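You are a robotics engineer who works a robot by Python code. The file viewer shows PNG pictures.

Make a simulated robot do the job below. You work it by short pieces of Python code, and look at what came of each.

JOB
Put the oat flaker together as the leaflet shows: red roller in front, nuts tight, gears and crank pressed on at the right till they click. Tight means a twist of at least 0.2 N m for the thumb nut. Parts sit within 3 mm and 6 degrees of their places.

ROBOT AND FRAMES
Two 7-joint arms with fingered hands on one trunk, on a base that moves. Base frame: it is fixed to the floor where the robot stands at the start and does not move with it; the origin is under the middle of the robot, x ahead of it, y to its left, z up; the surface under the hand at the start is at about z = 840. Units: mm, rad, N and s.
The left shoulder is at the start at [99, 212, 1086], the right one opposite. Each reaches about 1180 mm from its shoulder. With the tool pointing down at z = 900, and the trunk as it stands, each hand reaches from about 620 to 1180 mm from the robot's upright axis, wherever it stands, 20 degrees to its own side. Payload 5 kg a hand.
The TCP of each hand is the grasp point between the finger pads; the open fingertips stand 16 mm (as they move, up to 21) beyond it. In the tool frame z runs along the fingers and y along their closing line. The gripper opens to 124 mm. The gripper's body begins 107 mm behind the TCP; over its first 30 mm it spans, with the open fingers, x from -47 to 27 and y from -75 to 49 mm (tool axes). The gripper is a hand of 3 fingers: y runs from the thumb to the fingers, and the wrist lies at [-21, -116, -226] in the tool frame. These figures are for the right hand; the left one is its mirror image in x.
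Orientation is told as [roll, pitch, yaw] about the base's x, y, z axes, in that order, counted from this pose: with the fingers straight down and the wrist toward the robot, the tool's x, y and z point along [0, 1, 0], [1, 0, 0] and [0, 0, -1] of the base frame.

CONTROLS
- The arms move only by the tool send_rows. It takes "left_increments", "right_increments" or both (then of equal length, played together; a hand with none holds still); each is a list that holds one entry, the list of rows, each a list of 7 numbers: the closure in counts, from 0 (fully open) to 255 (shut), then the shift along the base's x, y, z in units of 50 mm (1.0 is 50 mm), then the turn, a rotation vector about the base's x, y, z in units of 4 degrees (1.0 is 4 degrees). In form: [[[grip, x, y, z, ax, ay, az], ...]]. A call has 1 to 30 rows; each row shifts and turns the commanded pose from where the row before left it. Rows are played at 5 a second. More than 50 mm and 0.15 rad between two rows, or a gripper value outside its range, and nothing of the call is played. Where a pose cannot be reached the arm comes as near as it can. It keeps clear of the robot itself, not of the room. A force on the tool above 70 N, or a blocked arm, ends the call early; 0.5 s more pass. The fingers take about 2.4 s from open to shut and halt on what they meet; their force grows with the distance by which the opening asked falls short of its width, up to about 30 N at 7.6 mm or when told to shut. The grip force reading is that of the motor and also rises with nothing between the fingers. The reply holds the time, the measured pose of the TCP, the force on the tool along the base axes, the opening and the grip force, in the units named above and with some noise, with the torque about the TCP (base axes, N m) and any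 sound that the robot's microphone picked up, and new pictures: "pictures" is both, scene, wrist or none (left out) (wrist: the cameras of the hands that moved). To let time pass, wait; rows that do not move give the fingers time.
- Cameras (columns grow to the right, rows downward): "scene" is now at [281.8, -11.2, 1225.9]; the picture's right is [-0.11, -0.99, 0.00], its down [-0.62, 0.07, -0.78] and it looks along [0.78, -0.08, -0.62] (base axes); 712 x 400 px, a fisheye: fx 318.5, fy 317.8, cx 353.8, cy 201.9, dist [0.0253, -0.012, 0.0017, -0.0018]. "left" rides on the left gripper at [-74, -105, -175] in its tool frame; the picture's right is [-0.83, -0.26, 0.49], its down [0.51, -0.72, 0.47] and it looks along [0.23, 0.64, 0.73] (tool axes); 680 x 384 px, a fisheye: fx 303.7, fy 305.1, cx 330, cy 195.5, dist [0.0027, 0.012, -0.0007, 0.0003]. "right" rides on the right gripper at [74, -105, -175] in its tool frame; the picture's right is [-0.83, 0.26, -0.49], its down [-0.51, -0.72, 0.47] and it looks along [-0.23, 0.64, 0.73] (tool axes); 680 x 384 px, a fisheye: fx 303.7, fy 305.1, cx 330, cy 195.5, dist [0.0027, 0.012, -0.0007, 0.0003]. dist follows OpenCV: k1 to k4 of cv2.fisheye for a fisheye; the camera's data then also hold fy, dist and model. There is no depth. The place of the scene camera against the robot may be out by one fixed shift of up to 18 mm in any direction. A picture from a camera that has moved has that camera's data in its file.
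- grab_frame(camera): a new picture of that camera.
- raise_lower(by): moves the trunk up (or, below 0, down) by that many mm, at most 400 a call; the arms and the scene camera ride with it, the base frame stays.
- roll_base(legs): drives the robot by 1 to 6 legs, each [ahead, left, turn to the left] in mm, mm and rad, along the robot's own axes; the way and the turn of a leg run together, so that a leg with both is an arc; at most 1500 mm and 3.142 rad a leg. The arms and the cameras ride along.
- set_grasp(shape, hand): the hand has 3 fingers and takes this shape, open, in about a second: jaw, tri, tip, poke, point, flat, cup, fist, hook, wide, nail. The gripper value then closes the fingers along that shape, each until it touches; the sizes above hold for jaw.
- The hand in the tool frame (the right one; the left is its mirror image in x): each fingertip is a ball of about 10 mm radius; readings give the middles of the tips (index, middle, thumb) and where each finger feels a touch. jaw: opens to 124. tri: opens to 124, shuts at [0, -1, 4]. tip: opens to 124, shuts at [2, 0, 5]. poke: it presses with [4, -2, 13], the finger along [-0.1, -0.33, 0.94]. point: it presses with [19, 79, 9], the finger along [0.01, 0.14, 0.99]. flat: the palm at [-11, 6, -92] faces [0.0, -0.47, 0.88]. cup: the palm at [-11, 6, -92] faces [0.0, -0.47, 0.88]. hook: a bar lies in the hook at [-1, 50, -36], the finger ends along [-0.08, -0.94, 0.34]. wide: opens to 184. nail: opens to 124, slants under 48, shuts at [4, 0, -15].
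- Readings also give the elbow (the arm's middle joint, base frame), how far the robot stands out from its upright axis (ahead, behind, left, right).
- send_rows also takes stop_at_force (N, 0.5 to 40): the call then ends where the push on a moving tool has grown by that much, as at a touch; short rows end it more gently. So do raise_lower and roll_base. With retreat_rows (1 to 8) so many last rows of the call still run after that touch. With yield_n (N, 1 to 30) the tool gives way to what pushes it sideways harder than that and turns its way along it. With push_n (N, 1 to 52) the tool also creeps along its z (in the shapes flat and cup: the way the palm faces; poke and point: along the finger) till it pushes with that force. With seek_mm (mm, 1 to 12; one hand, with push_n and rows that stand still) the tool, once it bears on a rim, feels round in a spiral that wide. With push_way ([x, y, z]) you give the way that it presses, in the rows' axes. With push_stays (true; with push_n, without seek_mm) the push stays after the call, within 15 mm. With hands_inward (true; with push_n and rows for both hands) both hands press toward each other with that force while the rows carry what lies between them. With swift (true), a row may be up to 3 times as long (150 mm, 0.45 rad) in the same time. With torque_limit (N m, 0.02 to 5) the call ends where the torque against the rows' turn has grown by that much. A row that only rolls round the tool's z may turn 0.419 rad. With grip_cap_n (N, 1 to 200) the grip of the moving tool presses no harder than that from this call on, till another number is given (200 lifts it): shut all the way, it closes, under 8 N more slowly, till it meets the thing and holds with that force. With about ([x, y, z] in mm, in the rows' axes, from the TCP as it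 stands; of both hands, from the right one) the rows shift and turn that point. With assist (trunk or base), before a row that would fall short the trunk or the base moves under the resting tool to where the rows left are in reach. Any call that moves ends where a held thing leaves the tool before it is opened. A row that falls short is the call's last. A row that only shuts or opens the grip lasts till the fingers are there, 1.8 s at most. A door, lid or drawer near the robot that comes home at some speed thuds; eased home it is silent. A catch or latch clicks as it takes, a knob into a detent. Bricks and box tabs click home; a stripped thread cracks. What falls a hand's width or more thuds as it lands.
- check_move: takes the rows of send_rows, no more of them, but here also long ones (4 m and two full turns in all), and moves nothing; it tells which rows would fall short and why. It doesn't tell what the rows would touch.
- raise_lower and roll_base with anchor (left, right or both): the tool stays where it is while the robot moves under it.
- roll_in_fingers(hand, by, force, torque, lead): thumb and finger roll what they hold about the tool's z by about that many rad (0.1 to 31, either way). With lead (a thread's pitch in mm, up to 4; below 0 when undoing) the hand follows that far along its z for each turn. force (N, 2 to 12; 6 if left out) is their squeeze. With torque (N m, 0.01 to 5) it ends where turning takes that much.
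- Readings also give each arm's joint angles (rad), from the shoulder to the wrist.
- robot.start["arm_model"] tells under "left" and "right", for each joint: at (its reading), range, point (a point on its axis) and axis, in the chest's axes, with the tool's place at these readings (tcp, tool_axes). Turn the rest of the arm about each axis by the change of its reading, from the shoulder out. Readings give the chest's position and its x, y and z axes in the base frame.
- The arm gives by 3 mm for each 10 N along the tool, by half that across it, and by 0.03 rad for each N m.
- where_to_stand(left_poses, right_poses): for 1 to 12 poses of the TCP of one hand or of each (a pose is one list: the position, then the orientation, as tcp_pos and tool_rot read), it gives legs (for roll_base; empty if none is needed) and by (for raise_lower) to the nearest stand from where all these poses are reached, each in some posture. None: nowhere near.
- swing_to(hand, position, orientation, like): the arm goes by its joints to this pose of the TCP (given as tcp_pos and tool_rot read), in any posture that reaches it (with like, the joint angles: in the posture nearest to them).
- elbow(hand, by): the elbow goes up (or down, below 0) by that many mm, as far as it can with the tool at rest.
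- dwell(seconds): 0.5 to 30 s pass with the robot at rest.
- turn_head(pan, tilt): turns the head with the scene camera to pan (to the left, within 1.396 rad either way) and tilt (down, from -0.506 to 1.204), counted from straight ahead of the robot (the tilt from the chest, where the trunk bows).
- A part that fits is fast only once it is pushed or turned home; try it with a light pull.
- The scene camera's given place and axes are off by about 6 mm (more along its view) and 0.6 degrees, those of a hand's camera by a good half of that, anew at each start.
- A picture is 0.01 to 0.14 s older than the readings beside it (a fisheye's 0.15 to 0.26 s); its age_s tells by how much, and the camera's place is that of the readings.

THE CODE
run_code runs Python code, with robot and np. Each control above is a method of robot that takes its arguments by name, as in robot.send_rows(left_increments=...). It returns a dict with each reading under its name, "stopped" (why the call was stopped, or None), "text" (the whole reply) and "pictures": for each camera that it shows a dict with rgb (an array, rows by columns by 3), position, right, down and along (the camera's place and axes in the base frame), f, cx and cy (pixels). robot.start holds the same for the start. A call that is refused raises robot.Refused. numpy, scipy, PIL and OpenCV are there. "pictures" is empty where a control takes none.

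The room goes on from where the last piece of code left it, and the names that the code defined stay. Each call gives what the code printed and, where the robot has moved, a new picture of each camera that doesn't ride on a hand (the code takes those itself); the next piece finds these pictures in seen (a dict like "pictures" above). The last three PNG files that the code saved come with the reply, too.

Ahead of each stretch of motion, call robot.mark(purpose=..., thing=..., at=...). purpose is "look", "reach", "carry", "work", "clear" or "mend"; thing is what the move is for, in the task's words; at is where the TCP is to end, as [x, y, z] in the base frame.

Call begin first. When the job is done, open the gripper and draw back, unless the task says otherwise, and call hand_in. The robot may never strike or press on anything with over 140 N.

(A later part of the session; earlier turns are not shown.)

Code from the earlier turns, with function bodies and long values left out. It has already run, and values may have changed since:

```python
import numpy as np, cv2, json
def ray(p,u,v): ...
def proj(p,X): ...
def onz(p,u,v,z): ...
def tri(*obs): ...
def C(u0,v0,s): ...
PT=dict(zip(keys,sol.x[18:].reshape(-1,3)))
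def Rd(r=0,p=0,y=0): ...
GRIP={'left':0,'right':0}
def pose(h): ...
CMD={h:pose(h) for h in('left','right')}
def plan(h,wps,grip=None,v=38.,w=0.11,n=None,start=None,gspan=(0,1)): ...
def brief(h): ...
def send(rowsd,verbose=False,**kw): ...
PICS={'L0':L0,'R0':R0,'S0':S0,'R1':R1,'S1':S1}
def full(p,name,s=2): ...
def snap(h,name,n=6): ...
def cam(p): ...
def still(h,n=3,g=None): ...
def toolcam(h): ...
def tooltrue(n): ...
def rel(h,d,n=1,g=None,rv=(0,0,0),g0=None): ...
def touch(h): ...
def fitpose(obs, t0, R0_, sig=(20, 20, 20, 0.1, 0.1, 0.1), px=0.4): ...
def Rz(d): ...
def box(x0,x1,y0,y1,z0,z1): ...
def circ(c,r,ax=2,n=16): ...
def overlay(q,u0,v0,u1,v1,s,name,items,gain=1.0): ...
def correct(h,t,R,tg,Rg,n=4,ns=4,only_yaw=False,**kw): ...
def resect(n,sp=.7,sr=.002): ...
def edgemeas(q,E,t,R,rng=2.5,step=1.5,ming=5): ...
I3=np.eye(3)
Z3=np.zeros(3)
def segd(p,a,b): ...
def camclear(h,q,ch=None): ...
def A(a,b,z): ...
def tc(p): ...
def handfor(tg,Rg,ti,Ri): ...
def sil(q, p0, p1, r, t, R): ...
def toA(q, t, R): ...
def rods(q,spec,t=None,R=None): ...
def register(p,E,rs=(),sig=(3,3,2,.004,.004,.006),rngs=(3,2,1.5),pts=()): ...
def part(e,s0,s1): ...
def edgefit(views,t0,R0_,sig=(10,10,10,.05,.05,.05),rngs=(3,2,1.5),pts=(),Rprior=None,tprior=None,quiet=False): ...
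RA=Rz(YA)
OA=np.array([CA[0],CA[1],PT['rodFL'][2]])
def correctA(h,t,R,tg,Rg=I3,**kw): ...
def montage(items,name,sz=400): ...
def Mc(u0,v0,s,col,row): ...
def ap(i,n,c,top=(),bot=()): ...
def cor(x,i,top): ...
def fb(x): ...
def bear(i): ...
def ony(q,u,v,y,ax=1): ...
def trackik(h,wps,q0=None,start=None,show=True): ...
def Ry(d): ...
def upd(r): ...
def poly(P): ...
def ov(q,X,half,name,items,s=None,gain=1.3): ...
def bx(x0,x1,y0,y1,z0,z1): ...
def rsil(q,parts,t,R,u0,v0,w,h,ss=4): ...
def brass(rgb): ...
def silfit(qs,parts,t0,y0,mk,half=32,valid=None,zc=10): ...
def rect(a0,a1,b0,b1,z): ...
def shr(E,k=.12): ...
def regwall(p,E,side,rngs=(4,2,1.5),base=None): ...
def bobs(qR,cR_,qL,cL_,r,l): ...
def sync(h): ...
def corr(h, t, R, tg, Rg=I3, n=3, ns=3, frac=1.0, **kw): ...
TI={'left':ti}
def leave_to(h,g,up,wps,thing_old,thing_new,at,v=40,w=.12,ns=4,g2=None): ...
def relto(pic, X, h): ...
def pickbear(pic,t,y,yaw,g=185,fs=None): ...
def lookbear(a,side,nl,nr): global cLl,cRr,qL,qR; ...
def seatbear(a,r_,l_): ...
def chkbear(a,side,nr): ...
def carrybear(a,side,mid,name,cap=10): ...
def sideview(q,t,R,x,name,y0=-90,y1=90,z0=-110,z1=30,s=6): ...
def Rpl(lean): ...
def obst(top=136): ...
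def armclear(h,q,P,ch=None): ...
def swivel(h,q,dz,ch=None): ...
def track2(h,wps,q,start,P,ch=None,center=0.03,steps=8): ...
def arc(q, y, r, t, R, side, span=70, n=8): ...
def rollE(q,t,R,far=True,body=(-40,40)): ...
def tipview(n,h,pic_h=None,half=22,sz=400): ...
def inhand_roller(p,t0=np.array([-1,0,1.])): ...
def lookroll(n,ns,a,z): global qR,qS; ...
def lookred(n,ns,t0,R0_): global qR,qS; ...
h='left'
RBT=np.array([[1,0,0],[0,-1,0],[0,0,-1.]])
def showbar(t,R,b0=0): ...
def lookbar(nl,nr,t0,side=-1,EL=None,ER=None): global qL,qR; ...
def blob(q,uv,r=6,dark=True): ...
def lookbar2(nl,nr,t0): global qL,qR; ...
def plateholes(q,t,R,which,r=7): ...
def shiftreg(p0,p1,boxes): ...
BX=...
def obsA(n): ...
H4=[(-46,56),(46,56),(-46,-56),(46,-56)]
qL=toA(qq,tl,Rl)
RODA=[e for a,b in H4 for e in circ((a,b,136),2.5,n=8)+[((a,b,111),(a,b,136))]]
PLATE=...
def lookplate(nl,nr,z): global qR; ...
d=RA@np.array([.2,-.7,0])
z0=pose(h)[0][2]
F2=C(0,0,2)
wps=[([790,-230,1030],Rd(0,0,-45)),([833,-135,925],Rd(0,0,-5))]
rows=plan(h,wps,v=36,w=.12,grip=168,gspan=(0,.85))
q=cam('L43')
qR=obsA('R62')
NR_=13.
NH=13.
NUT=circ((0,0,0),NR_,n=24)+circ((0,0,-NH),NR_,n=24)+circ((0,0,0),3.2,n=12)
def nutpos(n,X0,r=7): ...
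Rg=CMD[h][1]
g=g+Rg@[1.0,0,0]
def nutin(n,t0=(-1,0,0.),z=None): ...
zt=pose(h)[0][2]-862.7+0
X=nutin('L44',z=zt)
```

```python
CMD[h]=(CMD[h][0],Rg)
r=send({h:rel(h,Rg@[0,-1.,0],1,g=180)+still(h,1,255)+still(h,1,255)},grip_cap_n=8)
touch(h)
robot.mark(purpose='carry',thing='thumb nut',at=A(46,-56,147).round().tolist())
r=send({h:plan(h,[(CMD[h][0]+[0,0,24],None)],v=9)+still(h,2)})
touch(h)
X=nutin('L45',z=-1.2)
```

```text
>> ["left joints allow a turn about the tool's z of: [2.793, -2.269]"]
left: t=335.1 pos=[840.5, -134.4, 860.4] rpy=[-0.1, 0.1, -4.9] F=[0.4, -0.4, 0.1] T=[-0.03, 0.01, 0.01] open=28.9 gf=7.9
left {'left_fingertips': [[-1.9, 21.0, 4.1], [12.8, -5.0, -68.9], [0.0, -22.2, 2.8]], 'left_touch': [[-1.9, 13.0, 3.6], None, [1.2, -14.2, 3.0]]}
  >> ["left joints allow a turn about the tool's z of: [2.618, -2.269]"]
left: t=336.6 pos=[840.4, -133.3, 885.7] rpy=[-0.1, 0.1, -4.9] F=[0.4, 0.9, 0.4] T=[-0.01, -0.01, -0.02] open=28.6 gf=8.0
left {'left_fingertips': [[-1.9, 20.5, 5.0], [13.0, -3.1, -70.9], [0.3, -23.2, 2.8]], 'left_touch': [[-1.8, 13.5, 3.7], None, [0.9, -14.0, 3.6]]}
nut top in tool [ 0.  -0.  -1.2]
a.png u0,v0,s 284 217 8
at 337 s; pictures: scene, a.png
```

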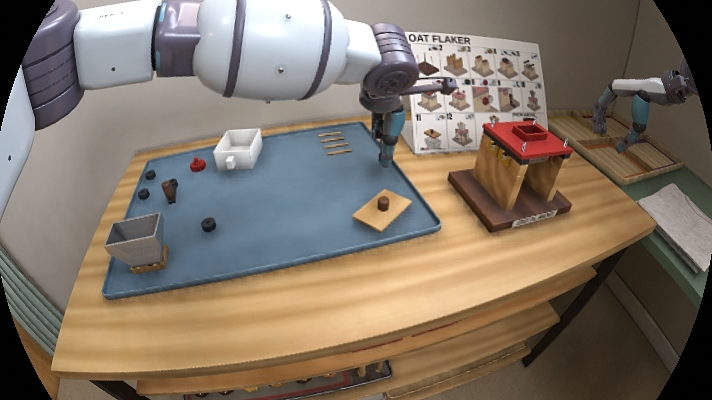

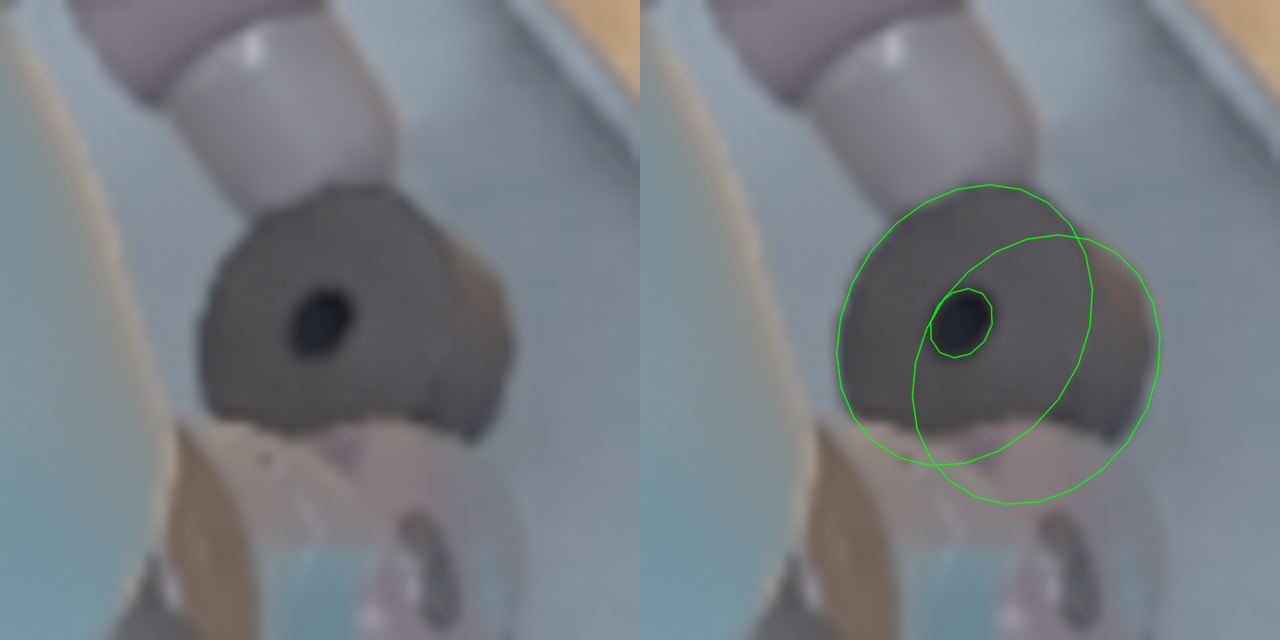

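```python
TI[h]=np.array([0,0,-1.2]);Rh=Rd(0,0,-72)
ph=A(46,-56,155)-Rh@TI[h];print(ph)
p0=CMD[h][0]
wps=[(p0+[-5,-30,75],Rd(0,0,-14)),([812,-265,1035],Rd(0,0,-45)),(ph+[6,40,14],Rd(0,0,-68)),(ph,Rh)]
r=send({h:plan(h,wps,v=32,w=.11)+still(h,4)})
touch(h)
PLTOP=119.7
EPL=[((-59.8,-60,0),(-59.8,60,0)),((-55,68.3,0),(55,68.3,0)),((-55,-68.3,0),(55,-68.3,0))]
def viewnut(nl,nr,a,b,z):
    global qR,qL
    snap('left',nl);snap('right',nr);qR=obsA(nr);print(shiftreg(PICS['R58'],PICS[nr],[BX[2],BX[6],BX[7],BX[9]]))
    qL=toA(cam(nl),OA,RA)
    it=[(NUT,np.array([a,b,z]),I3,(0,255,0)),(RODA,Z3,I3,(255,255,0)),(PLATE,np.array([0,0,PLTOP]),I3,(0,255,255))]
    c1=ov(qR,[a,b,z-12],32,'a.png',it,s=10,gain=1.7);c2=ov(qL,[a,b,z-12],40,'b.png',it,s=8,gain=1.7);full(PICS[nl],'c.png');return c1,c2
c1,c2=viewnut('L46','R63',46,-56,155)
```

```text
[ 782.14728341 -430.76335031 1019.42267503]
  >> ["left joints allow a turn about the tool's z of: [0.349, -1.222]"]
left: t=340.5 pos=[780.3, -431.1, 1019.5] rpy=[0.3, 0.2, -71.7] F=[0.2, 0.0, -1.0] T=[-0.01, -0.01, 0.0] open=25.0 gf=8.3
left {'left_fingertips': [[-1.3, 20.7, 4.4], [13.0, -3.1, -70.9], [-0.9, -22.1, 3.4]], 'left_touch': [[-2.7, 13.5, 4.9], None, [0.7, -13.2, 2.9]]}
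[(232, 188, 0.07, 0.04, 0.99), (352, 50, 0.01, 0.32, 0.97), (330, 160, 0.06, 0.21, 1.0), (410, 80, -0.06, 0.26, 0.98)]
a.png u0,v0,s 184 57 10
b.png u0,v0,s 292 223 8
at 341 s; pictures: scene, a.png, b.png, c.png
```

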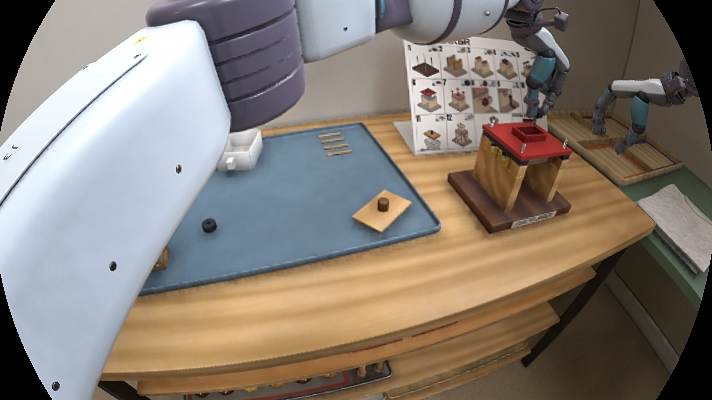

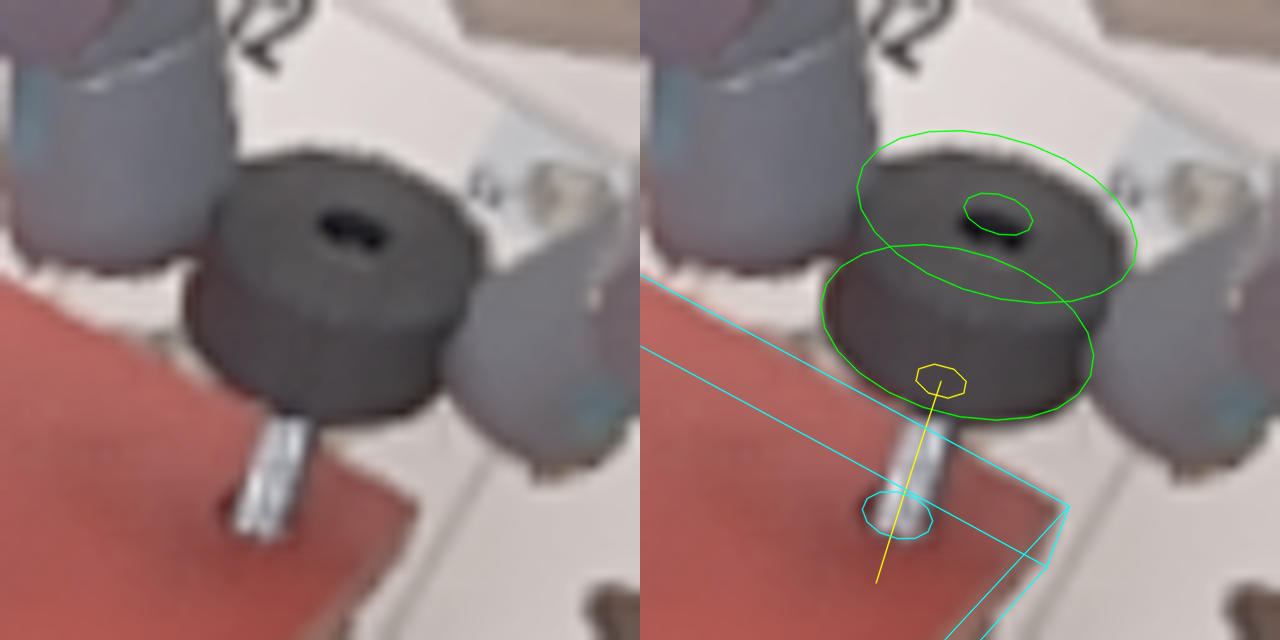

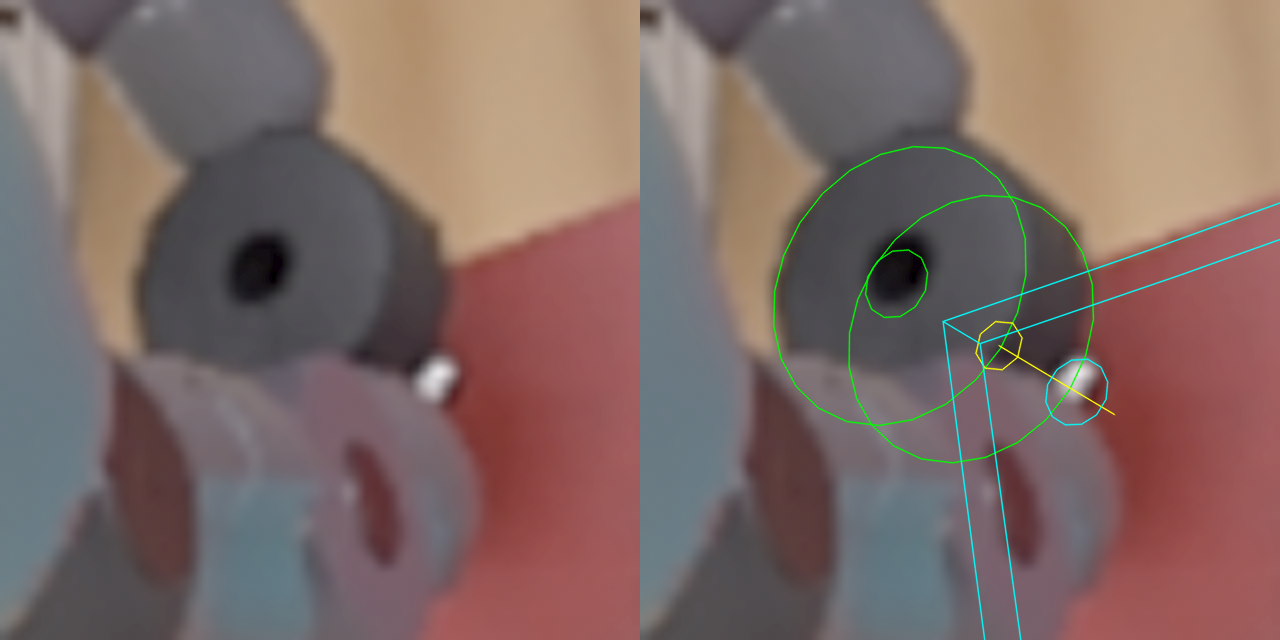

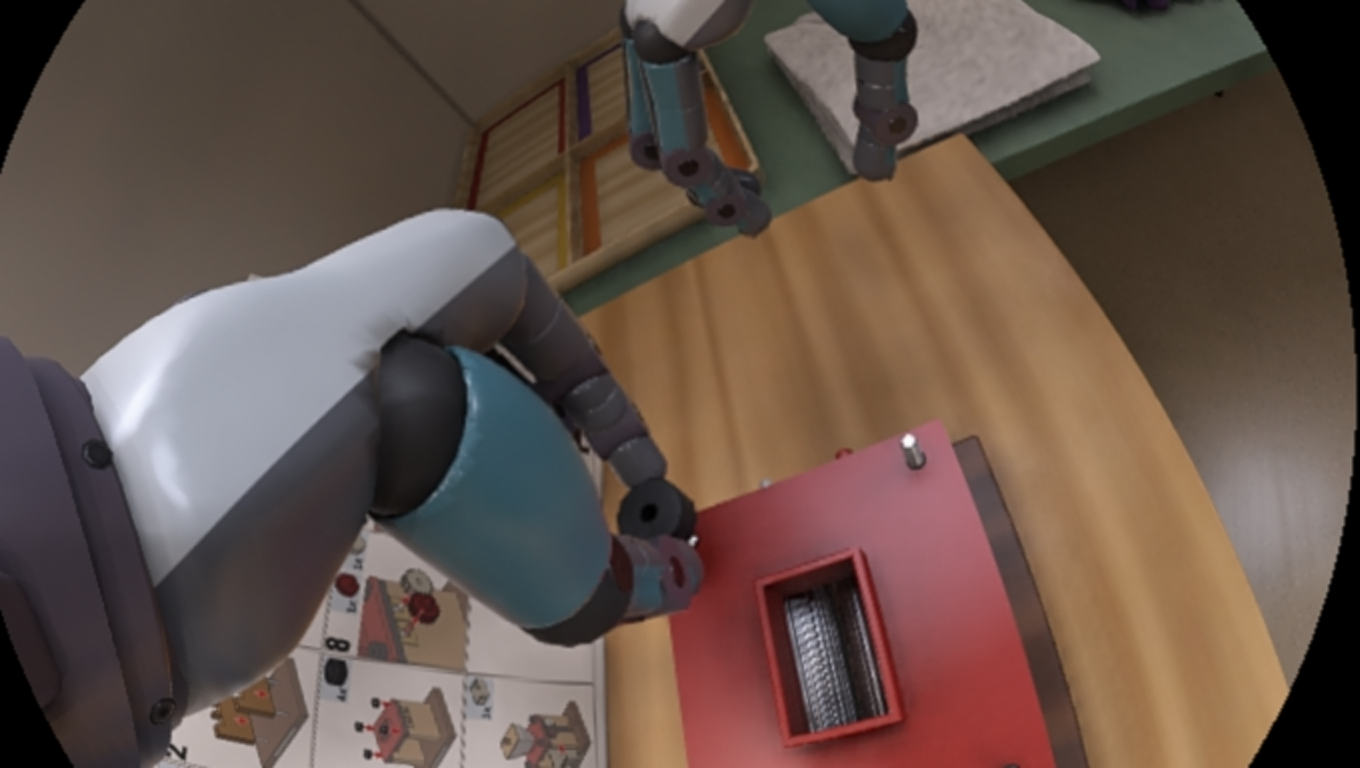

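```python
def visE(q,E,mask=None):
    out=[]
    for a,b in E:
        a=np.array(a,float);b=np.array(b,float);n=max(1,int(np.linalg.norm(b-a)/12))
        for i in range(n):
            p0=a+(b-a)*i/n;p1=a+(b-a)*(i+1)/n;uv=proj(q,np.array([p0,p1]))
            ok=(uv[:,1]<378).all() and (uv[:,1]>5).all() and (uv[:,0]>60).all() and (uv[:,0]<620).all()
            if ok and mask is not None: ok=all(cv2.pointPolygonTest(mask,(float(u),float(v)),True)<-3 for u,v in uv)
            if ok: out.append((tuple(p0),tuple(p1)))
    return out
LMASK=np.array([[0,150],[200,95],[265,110],[340,225],[356,262],[356,305],[300,335],[190,270],[90,384],[0,384]],np.float32)
Z=PLTOP
EPA=[((-59.8,-64,Z),(-59.8,64,Z)),((59.8,-64,Z),(59.8,64,Z)),((-55,-68.3,Z),(55,-68.3,Z)),((-55,68.3,Z),(55,68.3,Z)),
 ((16,-23,Z+13),(16,23,Z+13)),((-16,-23,Z+13),(-16,23,Z+13)),((-14,-25.7,Z+13),(14,-25.7,Z+13)),((-14,25.7,Z+13),(14,25.7,Z+13))]
def regplate(n,rods=()):
    qq=cam(n);E=visE(toA(qq,OA,RA),EPA,LMASK)
    t,R=edgefit([(qq,E)],OA+[0,0,.5],RA,sig=(3,3,1.5,.004,.004,.01),rngs=(5,3,2,1.5));q=toA(qq,t,R)
    for a,b in rods:
        uv=proj(q,[a,b,136]);u2=blob(q,uv,4,False);print('rod',a,b,(onz(q,*u2,136)-[a,b,136]).round(1))
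    return q
qL=regplate('L46',[(-46,-56)])
overlay(qL,290,190,560,384,5,'c.png',[(PLATE,np.array([0,0,PLTOP]),I3,(0,255,255)),(RODA,Z3,I3,(255,255,0))])
def nutE(q,t,R,side):
    c=R.T@(q['position']-t);a0=np.arctan2(c[1],c[0]);f=lambda a,z:(12.75*np.cos(a),12.75*np.sin(a),z)
    E=[]
    for z,lo,hi in side:
        an=a0+np.radians(np.linspace(lo,hi,max(2,int((hi-lo)/15)+1)));P=[f(a,z) for a in an];E+=list(zip(P[:-1],P[1:]))
    return E
def fitnut(t0):
    t0=np.array(t0,float)
    pts=[(qR,(0,0,0),blob(qR,blob(qR,proj(qR,t0),6),5)),(qL,(0,0,0),blob(qL,blob(qL,proj(qL,t0),9),7))]
    X,e=tri(*[(q,*uv) for q,_,uv in pts]);print('tri',X.round(1),e)
    t,R=edgefit([(qR,nutE(qR,X,I3,[(-NH,-60,60),(0,120,240)])),(qL,nutE(qL,X,I3,[(-NH,20,80),(0,130,250)]))],X,I3,sig=(3,3,3,.08,.08,.001),rngs=(2,1.5),pts=pts*3)
    print('top',t.round(1),'bottom',(t+R@[0,0,-NH]).round(1))
    it=[(NUT,t,R,(0,255,0)),(RODA,Z3,I3,(255,255,0))]
    ov(qR,t-[0,0,12],32,'a.png',it,s=10,gain=1.7);ov(qL,t-[0,0,12],40,'b.png',it,s=8,gain=1.7);return t,R
NH=12.;NUT=circ((0,0,0),12.9,n=24)+circ((0,0,-NH),12.9,n=24)+circ((0,0,0),3.2,n=12)+circ((0,0,-NH),3.2,n=12)
t,R=fitnut([45,-56,154])
```

```text
efit t [ 727.  -380.6  870.4] eul [0.24 0.25 8.31] sd [0.33 0.35 0.22] [0.16 0.16 0.1 ] n 346 med 0.13
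rod -46 -56 [ 0.2 -0.5  0. ]
tri [ 44.3 -56.5 154.2] [0.1, 0.1]
efit t [ 44.4 -56.5 154.2] eul [-0.7  -2.17  0.01] sd [0.17 0.12 0.19] [1.71 1.27 0.06] n 74 med 0.16
top [ 44.4 -56.5 154.2] bottom [ 44.8 -56.7 142.2]
a.png u0,v0,s 183 58 10
b.png u0,v0,s 292 221 8
at 341 s; pictures: c.png, a.png, b.png
```

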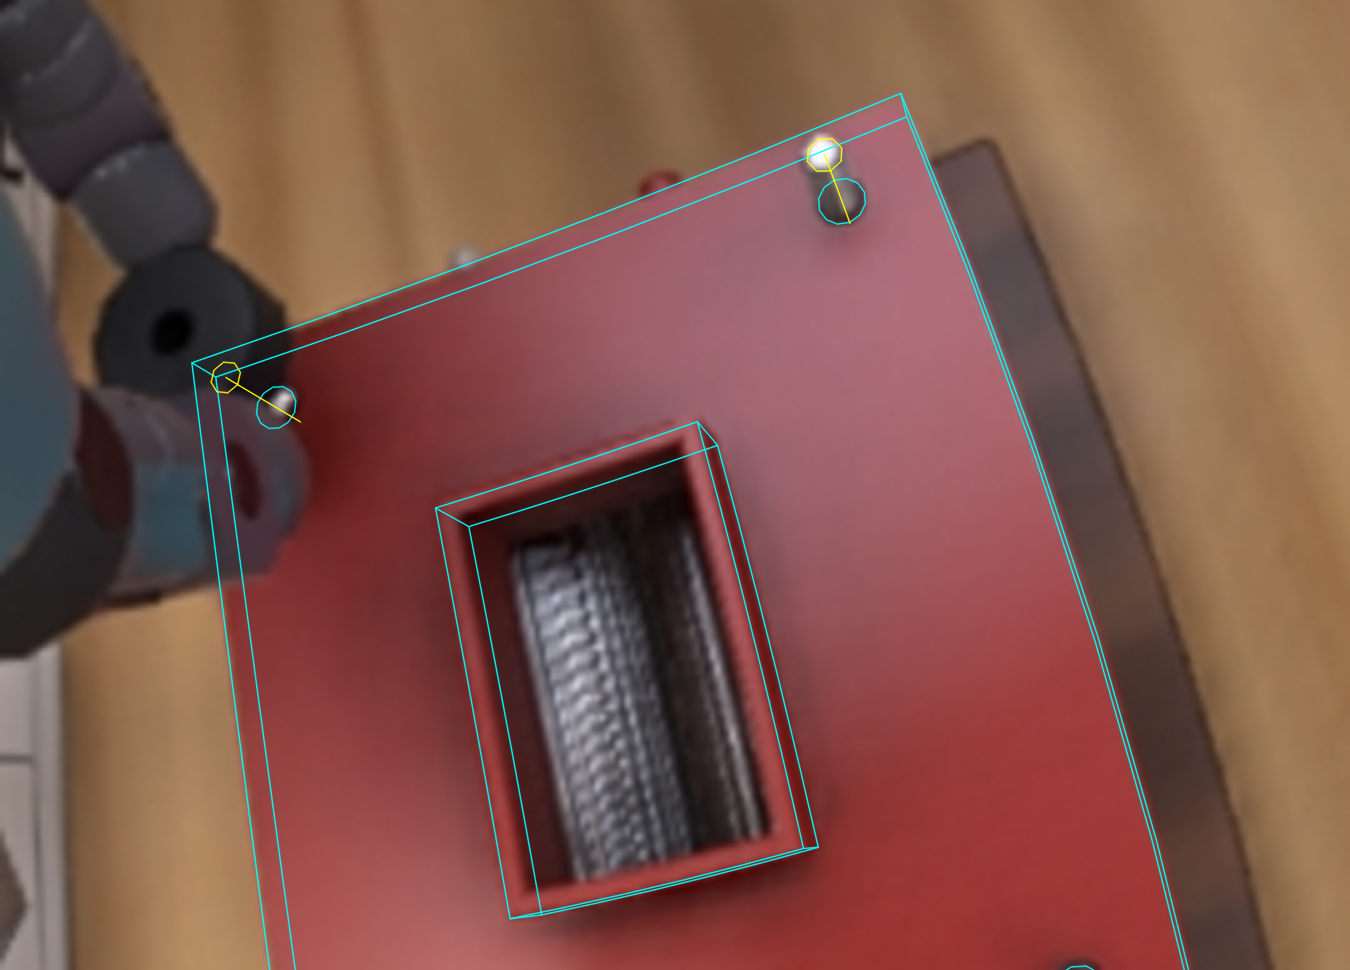

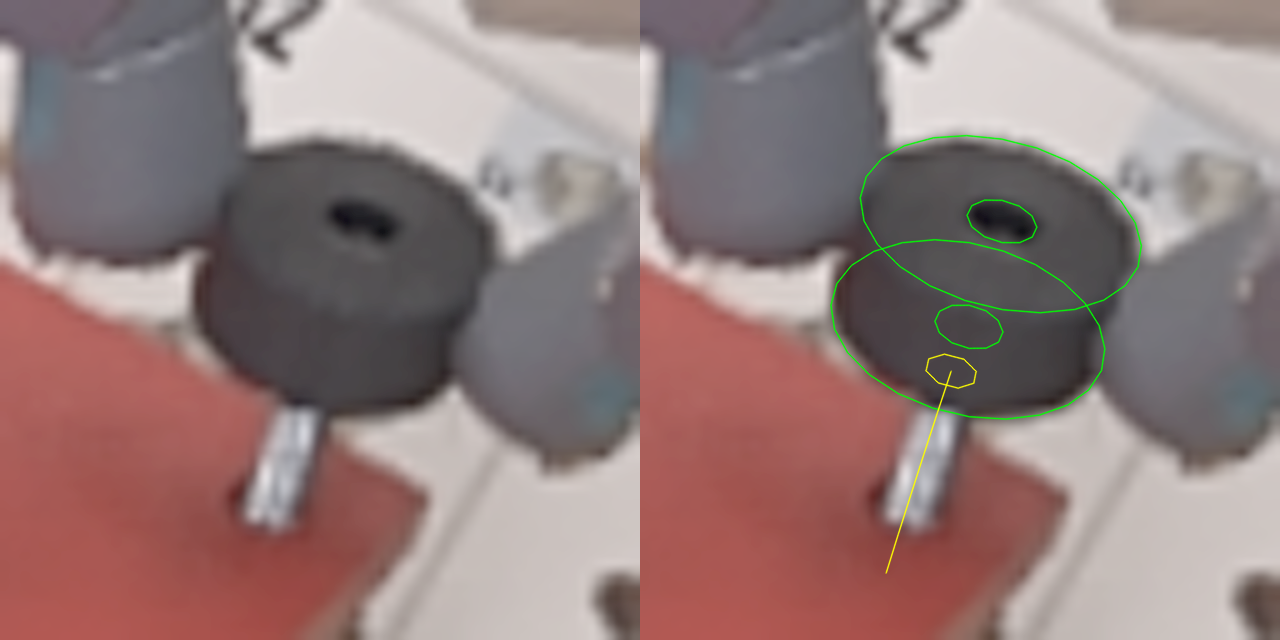

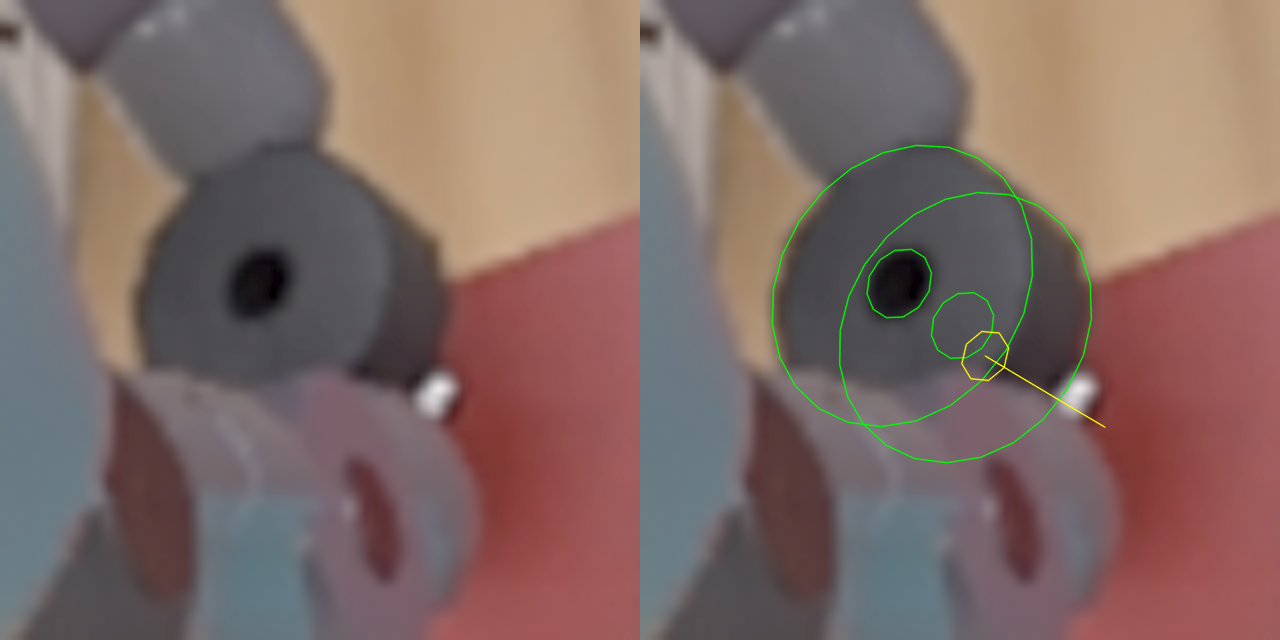

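```python
def looknut(nl,nr,t0,rods=()):
    global qR,qL
    snap('left',nl);snap('right',nr);qR=obsA(nr);sh=np.array(shiftreg(PICS['R58'],PICS[nr],[BX[2],BX[6],BX[7],BX[9]]))[:,2:4];sh=np.median(sh,0);print('shift',sh)
    qR['cx']=qR['cx']+sh[0];qR['cy']=qR['cy']+sh[1]
    qL=regplate(nl,rods);return fitnut(t0)
r=send({h:plan(h,[(CMD[h][0]+RA@[1.3,.3,-4.2],None)],n=3)+still(h,3)})
t,R=looknut('L47','R64',[46,-56,150],[(-46,-56)])
```

```text
>> ["left joints allow a turn about the tool's z of: [0.349, -1.222]"]
left: t=341.8 pos=[782.6, -430.9, 1014.8] rpy=[0.3, 0.2, -71.7] F=[-1.0, 0.7, -0.1] T=[-0.01, -0.02, -0.02] open=25.6 gf=8.2
shift [0.005 0.105]
efit t [ 726.7 -380.6  869.5] eul [0.29 0.4  8.26] sd [0.34 0.34 0.21] [0.16 0.16 0.1 ] n 357 med 0.16
rod -46 -56 [ 0.5 -0.5  0. ]
tri [ 46.6 -57.  149.5] [0.1, 0.1]
efit t [ 46.5 -57.  149.5] eul [-0.01  1.08 -0.  ] sd [0.17 0.13 0.18] [1.73 1.24 0.06] n 74 med 0.13
top [ 46.5 -57.  149.5] bottom [ 46.3 -57.  137.5]
a.png u0,v0,s 183 62 10
b.png u0,v0,s 292 221 8
at 342 s; pictures: scene, a.png, b.png
```

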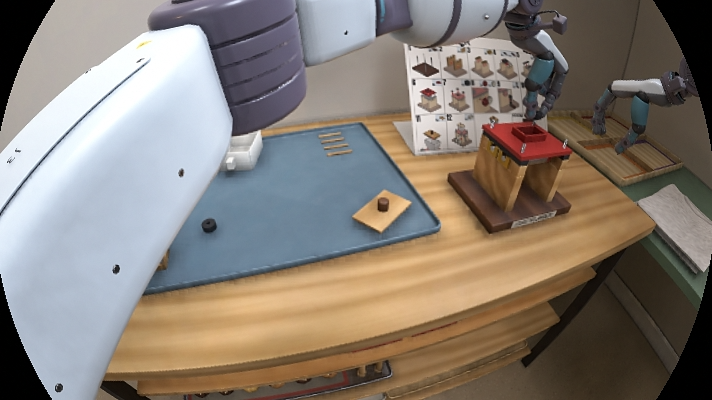

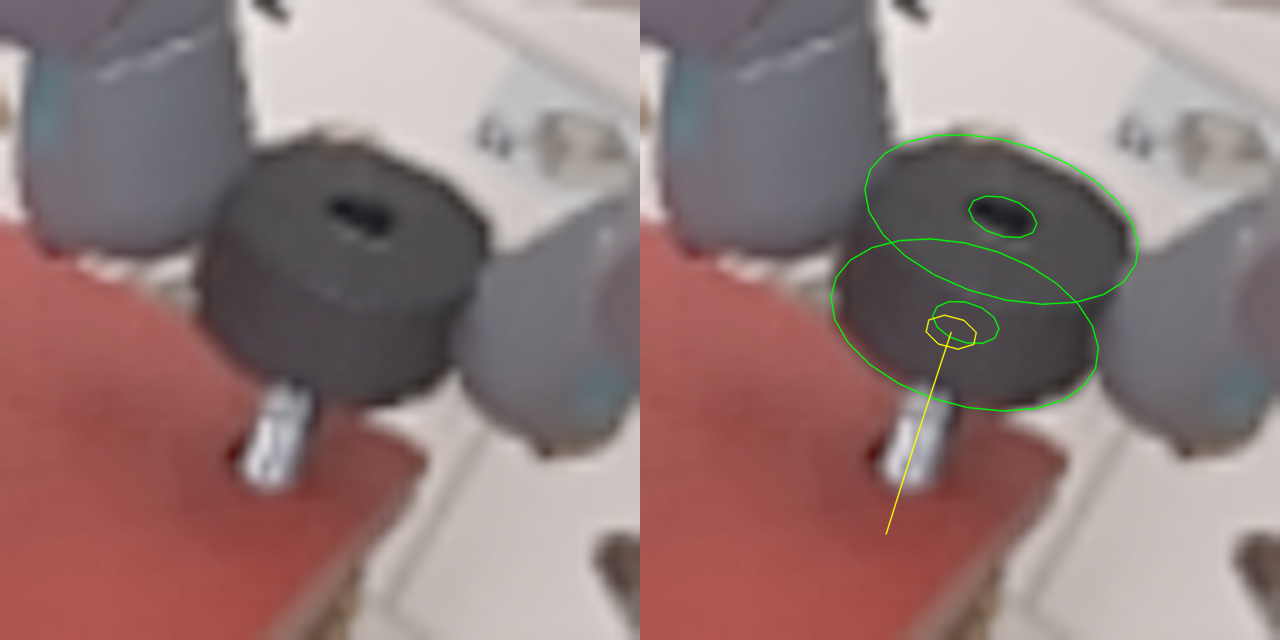

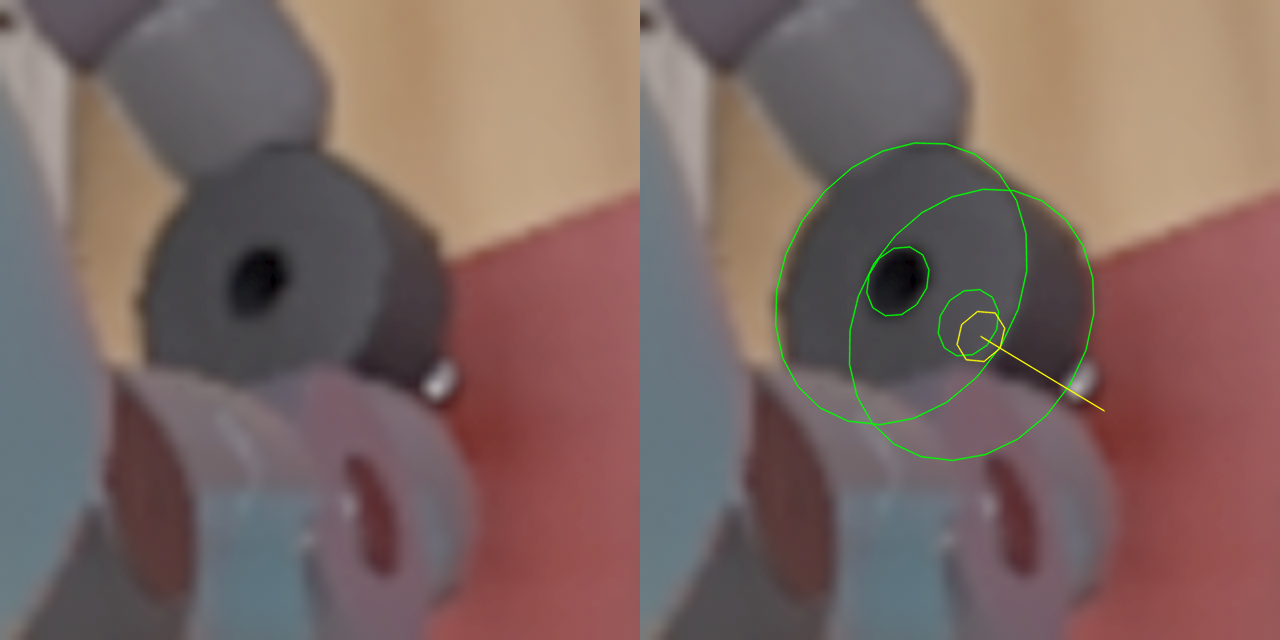

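```python
r=send({h:rel(h,RA@[-.2,.6,-.8],1)+rel(h,[0,0,-9],7)+still(h,2)},stop_at_force=2.5)
touch(h)
t,R=looknut('L48','R65',[46,-56,149.5-(1014.8-pose(h)[0][2])],[(-46,-56)])
```

```text
>> ["left joints allow a turn about the tool's z of: [0.524, -1.396]", "stopped in row 10 (left hand): the force on the tool changed by as much as was asked; the commanded pose now lies on the row's line, as far along as the tool got"]
STOPPED stopped in row 10 (left hand): the force on the tool changed by as much as was asked; the commanded pose now lies on the row's line, as far along as the tool got
left: t=344.2 pos=[781.9, -430.9, 1006.7] rpy=[0.3, 0.2, -71.7] F=[-0.8, -0.8, 0.0] T=[0.02, 0.0, 0.02] open=25.6 gf=7.6
left {'left_fingertips': [[-1.3, 20.7, 4.4], [13.0, -3.1, -70.9], [0.4, -20.7, 3.2]], 'left_touch': [[-2.3, 14.2, 5.0], None, [0.9, -12.7, 2.0]]}
shift [-0.06 -0.02]
efit t [ 727.1 -380.6  869.2] eul [0.26 0.13 8.35] sd [0.31 0.33 0.2 ] [0.15 0.15 0.1 ] n 361 med 0.11
rod -46 -56 [ 0.4 -0.7  0. ]
tri [ 45.5 -56.5 140.6] [0.0, 0.0]
efit t [ 45.5 -56.5 140.5] eul [-0.68 -0.94  0.01] sd [0.16 0.11 0.19] [1.75 1.32 0.06] n 73 med 0.11
top [ 45.5 -56.5 140.5] bottom [ 45.7 -56.7 128.6]
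a.png u0,v0,s 180 69 10
b.png u0,v0,s 292 221 8
at 344 s; pictures: scene, a.png, b.png
```

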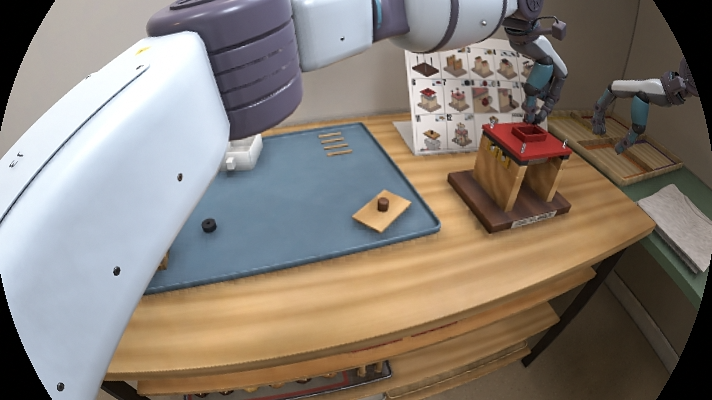

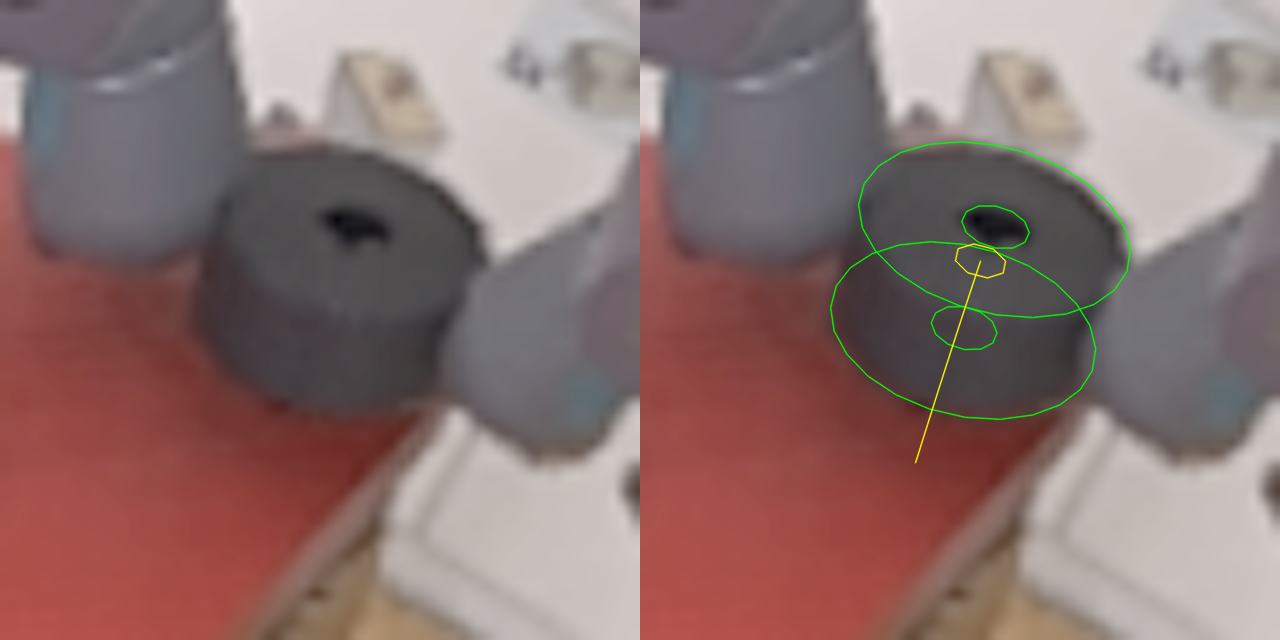

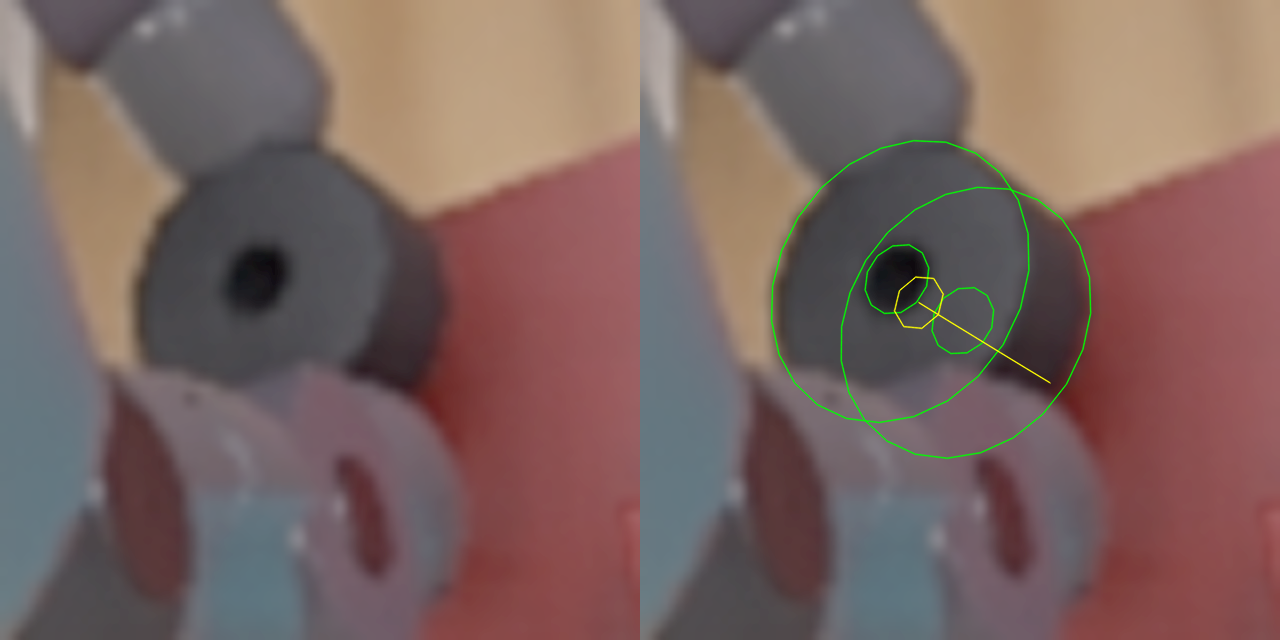

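```python
robot.mark(purpose='work',thing='thumb nut',at=(CMD[h][0]-[0,0,9]).round().tolist())
r=upd(robot.roll_in_fingers(hand='left',by=6.28,force=6,torque=0.1,lead=2.0));print(r['text'])
t,R=looknut('L49','R66',[46,-56.3,138.5],[(-46,-56)])
```

```text
t: 366.7
left_tcp_pos: [780.6, -430.6, 1005.1]
left_tool_rot: [0.005, 0.003, -1.252]
left_force: [-0.3, 0.7, -0.4]
left_wrist_torque: [-0.01, -0.02, 0.02]
left_opening: 36.2
left_finger_force: 0.1
left_shape: tip
left_fingertips: [[-1.3, 25.8, 4.2], [13.2, -3.4, -62.0], [1.3, -26.3, 3.3]]
left_joint angles: [2.37, -0.23, -1.503, 0.894, 1.761, -1.059, -0.131]
left_elbow: [548.1, 69.2, 1169.8]
right_tcp_pos: [704.0, -589.4, 1002.4]
right_tool_rot: [0.033, -0.113, 0.112]
right_force: [0.0, -0.2, 0.7]
right_wrist_torque: [0.0, -0.02, -0.04]
right_opening: 46.7
right_finger_force: 0.1
right_shape: jaw
right_fingertips: [[8.2, 32.3, 5.4], [-15.4, 32.4, 5.8], [0.2, -33.8, 2.3]]
right_joint angles: [2.4, 1.548, -1.518, 1.754, 1.576, -1.065, 0.117]
right_elbow: [146.6, -686.9, 1101.8]
trunk travel left (down, up): [-280.0, 284.0]
robot x, y, heading: [2.4, 0.5, -0.003]
stands out: [828.0, 297.0, 291.0, 760.0]
chest position: [82.3, -0.2, 1102.8]
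chest axes: [[0.8096, 0.0, -0.587], [0.0, 1.0, 0.0], [0.587, 0.0, 0.8096]]
head pan, tilt: [-0.106, 0.672]
fingers rolled: 6.266
strokes: 11
shift [0.045 0.12 ]
efit t [ 728.2 -381.1  869. ] eul [0.25 0.14 8.34] sd [0.31 0.32 0.2 ] [0.15 0.15 0.1 ] n 365 med 0.12
rod -46 -56 [ 0.4 -0.6  0. ]
tri [ 45.3 -56.8 139.9] [0.2, 0.2]
efit t [ 45.4 -56.9 139.7] eul [1.8  1.52 0.02] sd [0.2  0.16 0.21] [1.8  1.37 0.06] n 72 med 0.23
top [ 45.4 -56.9 139.7] bottom [ 45.1 -56.5 127.7]
a.png u0,v0,s 180 70 10
b.png u0,v0,s 292 219 8
at 367 s; pictures: scene, a.png, b.png
```

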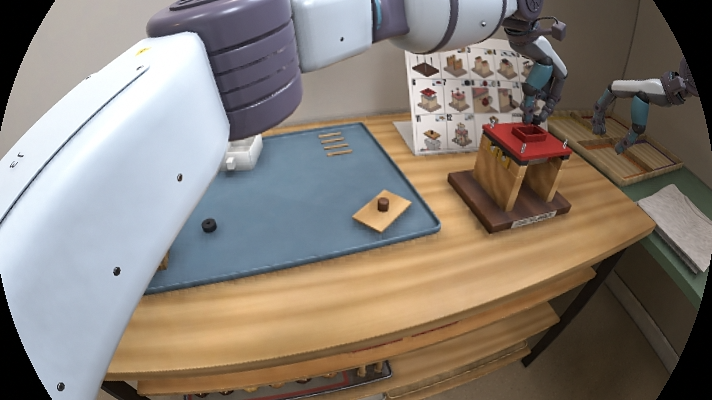

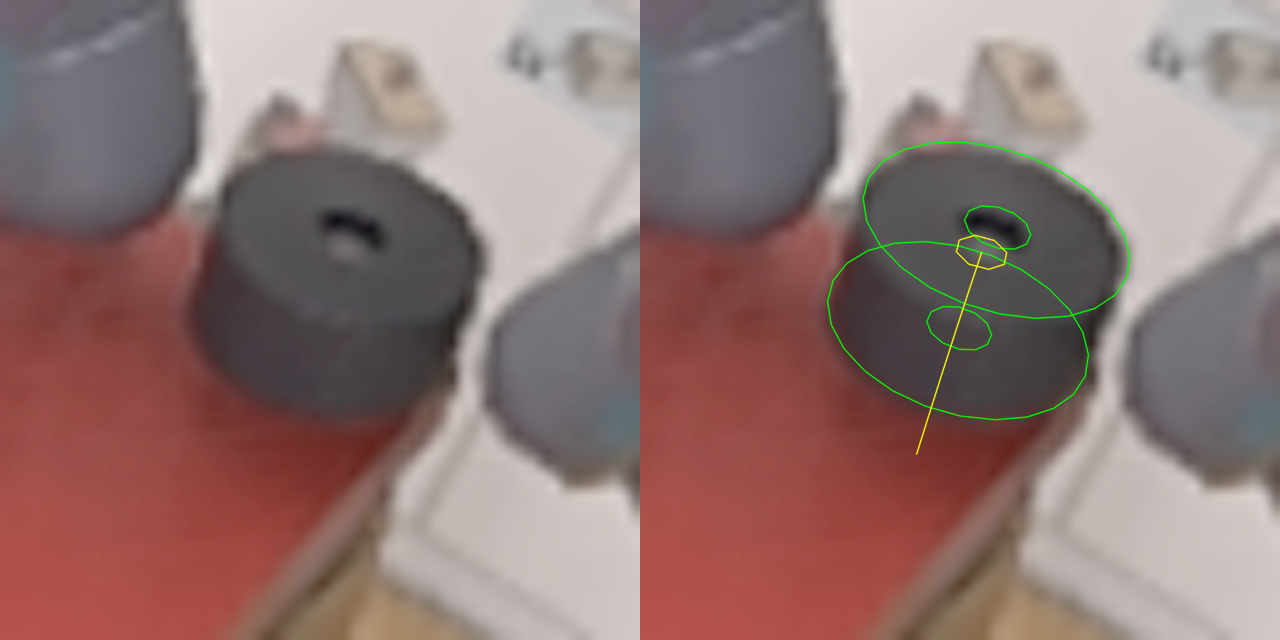

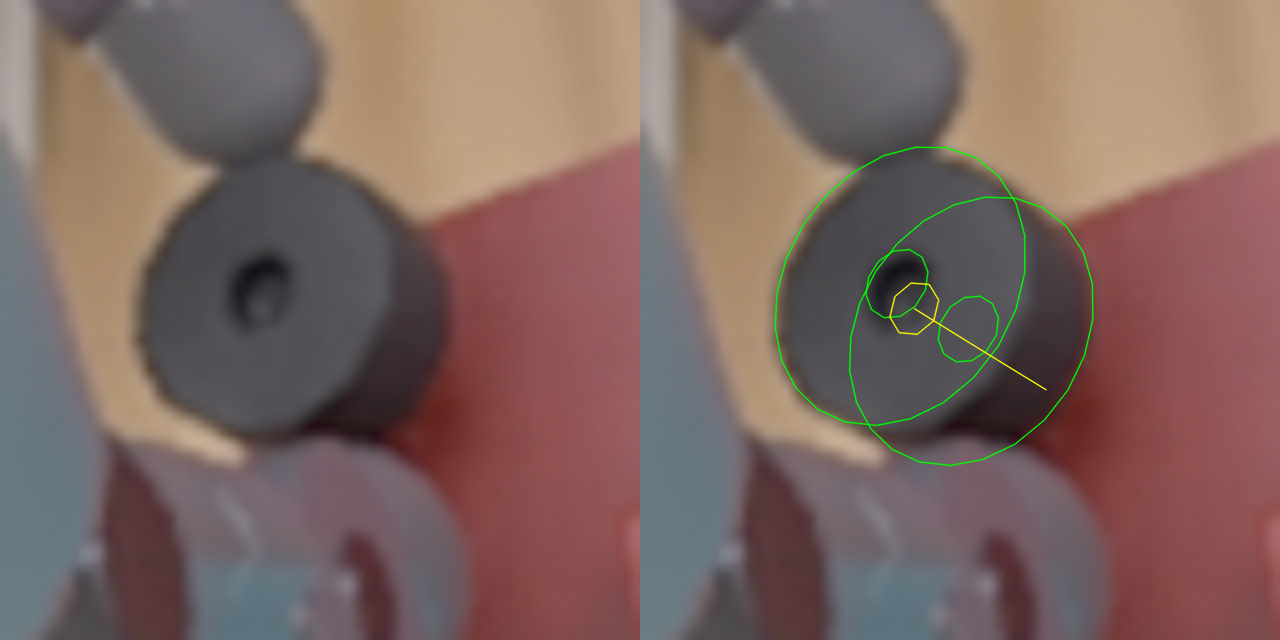

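```python
def nutz(nl,nr,a,b,z0,show=True):
    global qR,qL
    if nl not in PICS:snap('left',nl);snap('right',nr)
    qR=obsA(nr);sh=np.median(np.array(shiftreg(PICS['R58'],PICS[nr],[BX[2],BX[6],BX[7],BX[9]]))[:,2:4],0);qR['cx']=qR['cx']+sh[0];qR['cy']=qR['cy']+sh[1]
    qL=regplate(nl);X=np.array([a,b,z0],float)
    t,R=edgefit([(qR,nutE(qR,X,I3,[(-NH,-60,60),(0,120,240)])),(qL,nutE(qL,X,I3,[(-NH,20,80),(0,130,250)]))],X,I3,sig=(.3,.3,4,.001,.001,.001),rngs=(4,2.5,1.5))
    print('nut top',t.round(2),'gap',round(t[2]-NH-PLTOP,2))
    if show:
        it=[(NUT,t,R,(0,255,0))];ov(qR,t-[0,0,8],32,'a.png',it,s=10,gain=1.7);ov(qL,t-[0,0,8],40,'b.png',it,s=8,gain=1.7)
    return t[2]
nutz('L48','R65',45.6,-56.5,140.5,False);z1=nutz('L49','R66',45.6,-56.5,139.5,False)
def roll(by,lead,force=6,torque=None):
    kw={} if torque is None else {'torque':torque}
    r=upd(robot.roll_in_fingers(hand=h,by=by,force=force,lead=lead,**kw))
    print([l for l in r['text'].split('\n') if not any(l.startswith(k) for k in('left_','right_','trunk travel','robot x','stands out','chest ','head pan'))],r['stopped']);brief(h);touch(h);CMD[h]=pose(h);return r
r=roll(17,1.0,6,0.25)
z2=nutz('L50','R67',45.6,-56.5,z1-2.8)
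```

```text
efit t [ 727.1 -380.6  869.2] eul [0.26 0.13 8.35] sd [0.31 0.33 0.2 ] [0.15 0.15 0.1 ] n 361 med 0.11
efit t [ 45.6 -56.6 140.6] eul [-0. -0.  0.] sd [0.24 0.23 0.31] [0.06 0.06 0.06] n 61 med 0.14
nut top [ 45.61 -56.55 140.58] gap 8.88
efit t [ 728.2 -381.1  869. ] eul [0.25 0.14 8.34] sd [0.31 0.32 0.2 ] [0.15 0.15 0.1 ] n 365 med 0.12
efit t [ 45.6 -56.5 139.2] eul [-0. -0. -0.] sd [0.24 0.23 0.31] [0.06 0.06 0.06] n 59 med 0.14
nut top [ 45.61 -56.52 139.19] gap 7.49
['t: 436.2', 'fingers rolled: 15.795', 'strokes: 24', 'stopped: the grip shut on nothing'] the grip shut on nothing
left: t=436.2 pos=[783.8, -431.7, 1014.3] rpy=[0.2, -0.2, -21.8] F=[1.5, -0.3, 0.2] T=[0.0, -0.03, 0.01] open=10.8 gf=3.8
left {'left_fingertips': [[-3.2, 9.6, 4.4], [13.1, -2.0, -69.5], [-1.2, -12.2, 2.7]], 'left_touch': [[2.1, 10.6, 13.8], None, None]}
efit t [ 729.2 -382.4  865.6] eul [0.08 0.06 7.25] sd [0.63 0.5  0.69] [0.21 0.21 0.26] n 166 med 0.35
efit t [ 45.6 -56.5 135.8] eul [ 0. -0. -0.] sd [0.3  0.28 0.47] [0.06 0.06 0.06] n 26 med 0.1
nut top [ 45.6  -56.48 135.78] gap 4.08
a.png u0,v0,s 180 70 10
b.png u0,v0,s 302 226 8
at 437 s; pictures: scene, a.png, b.png
```

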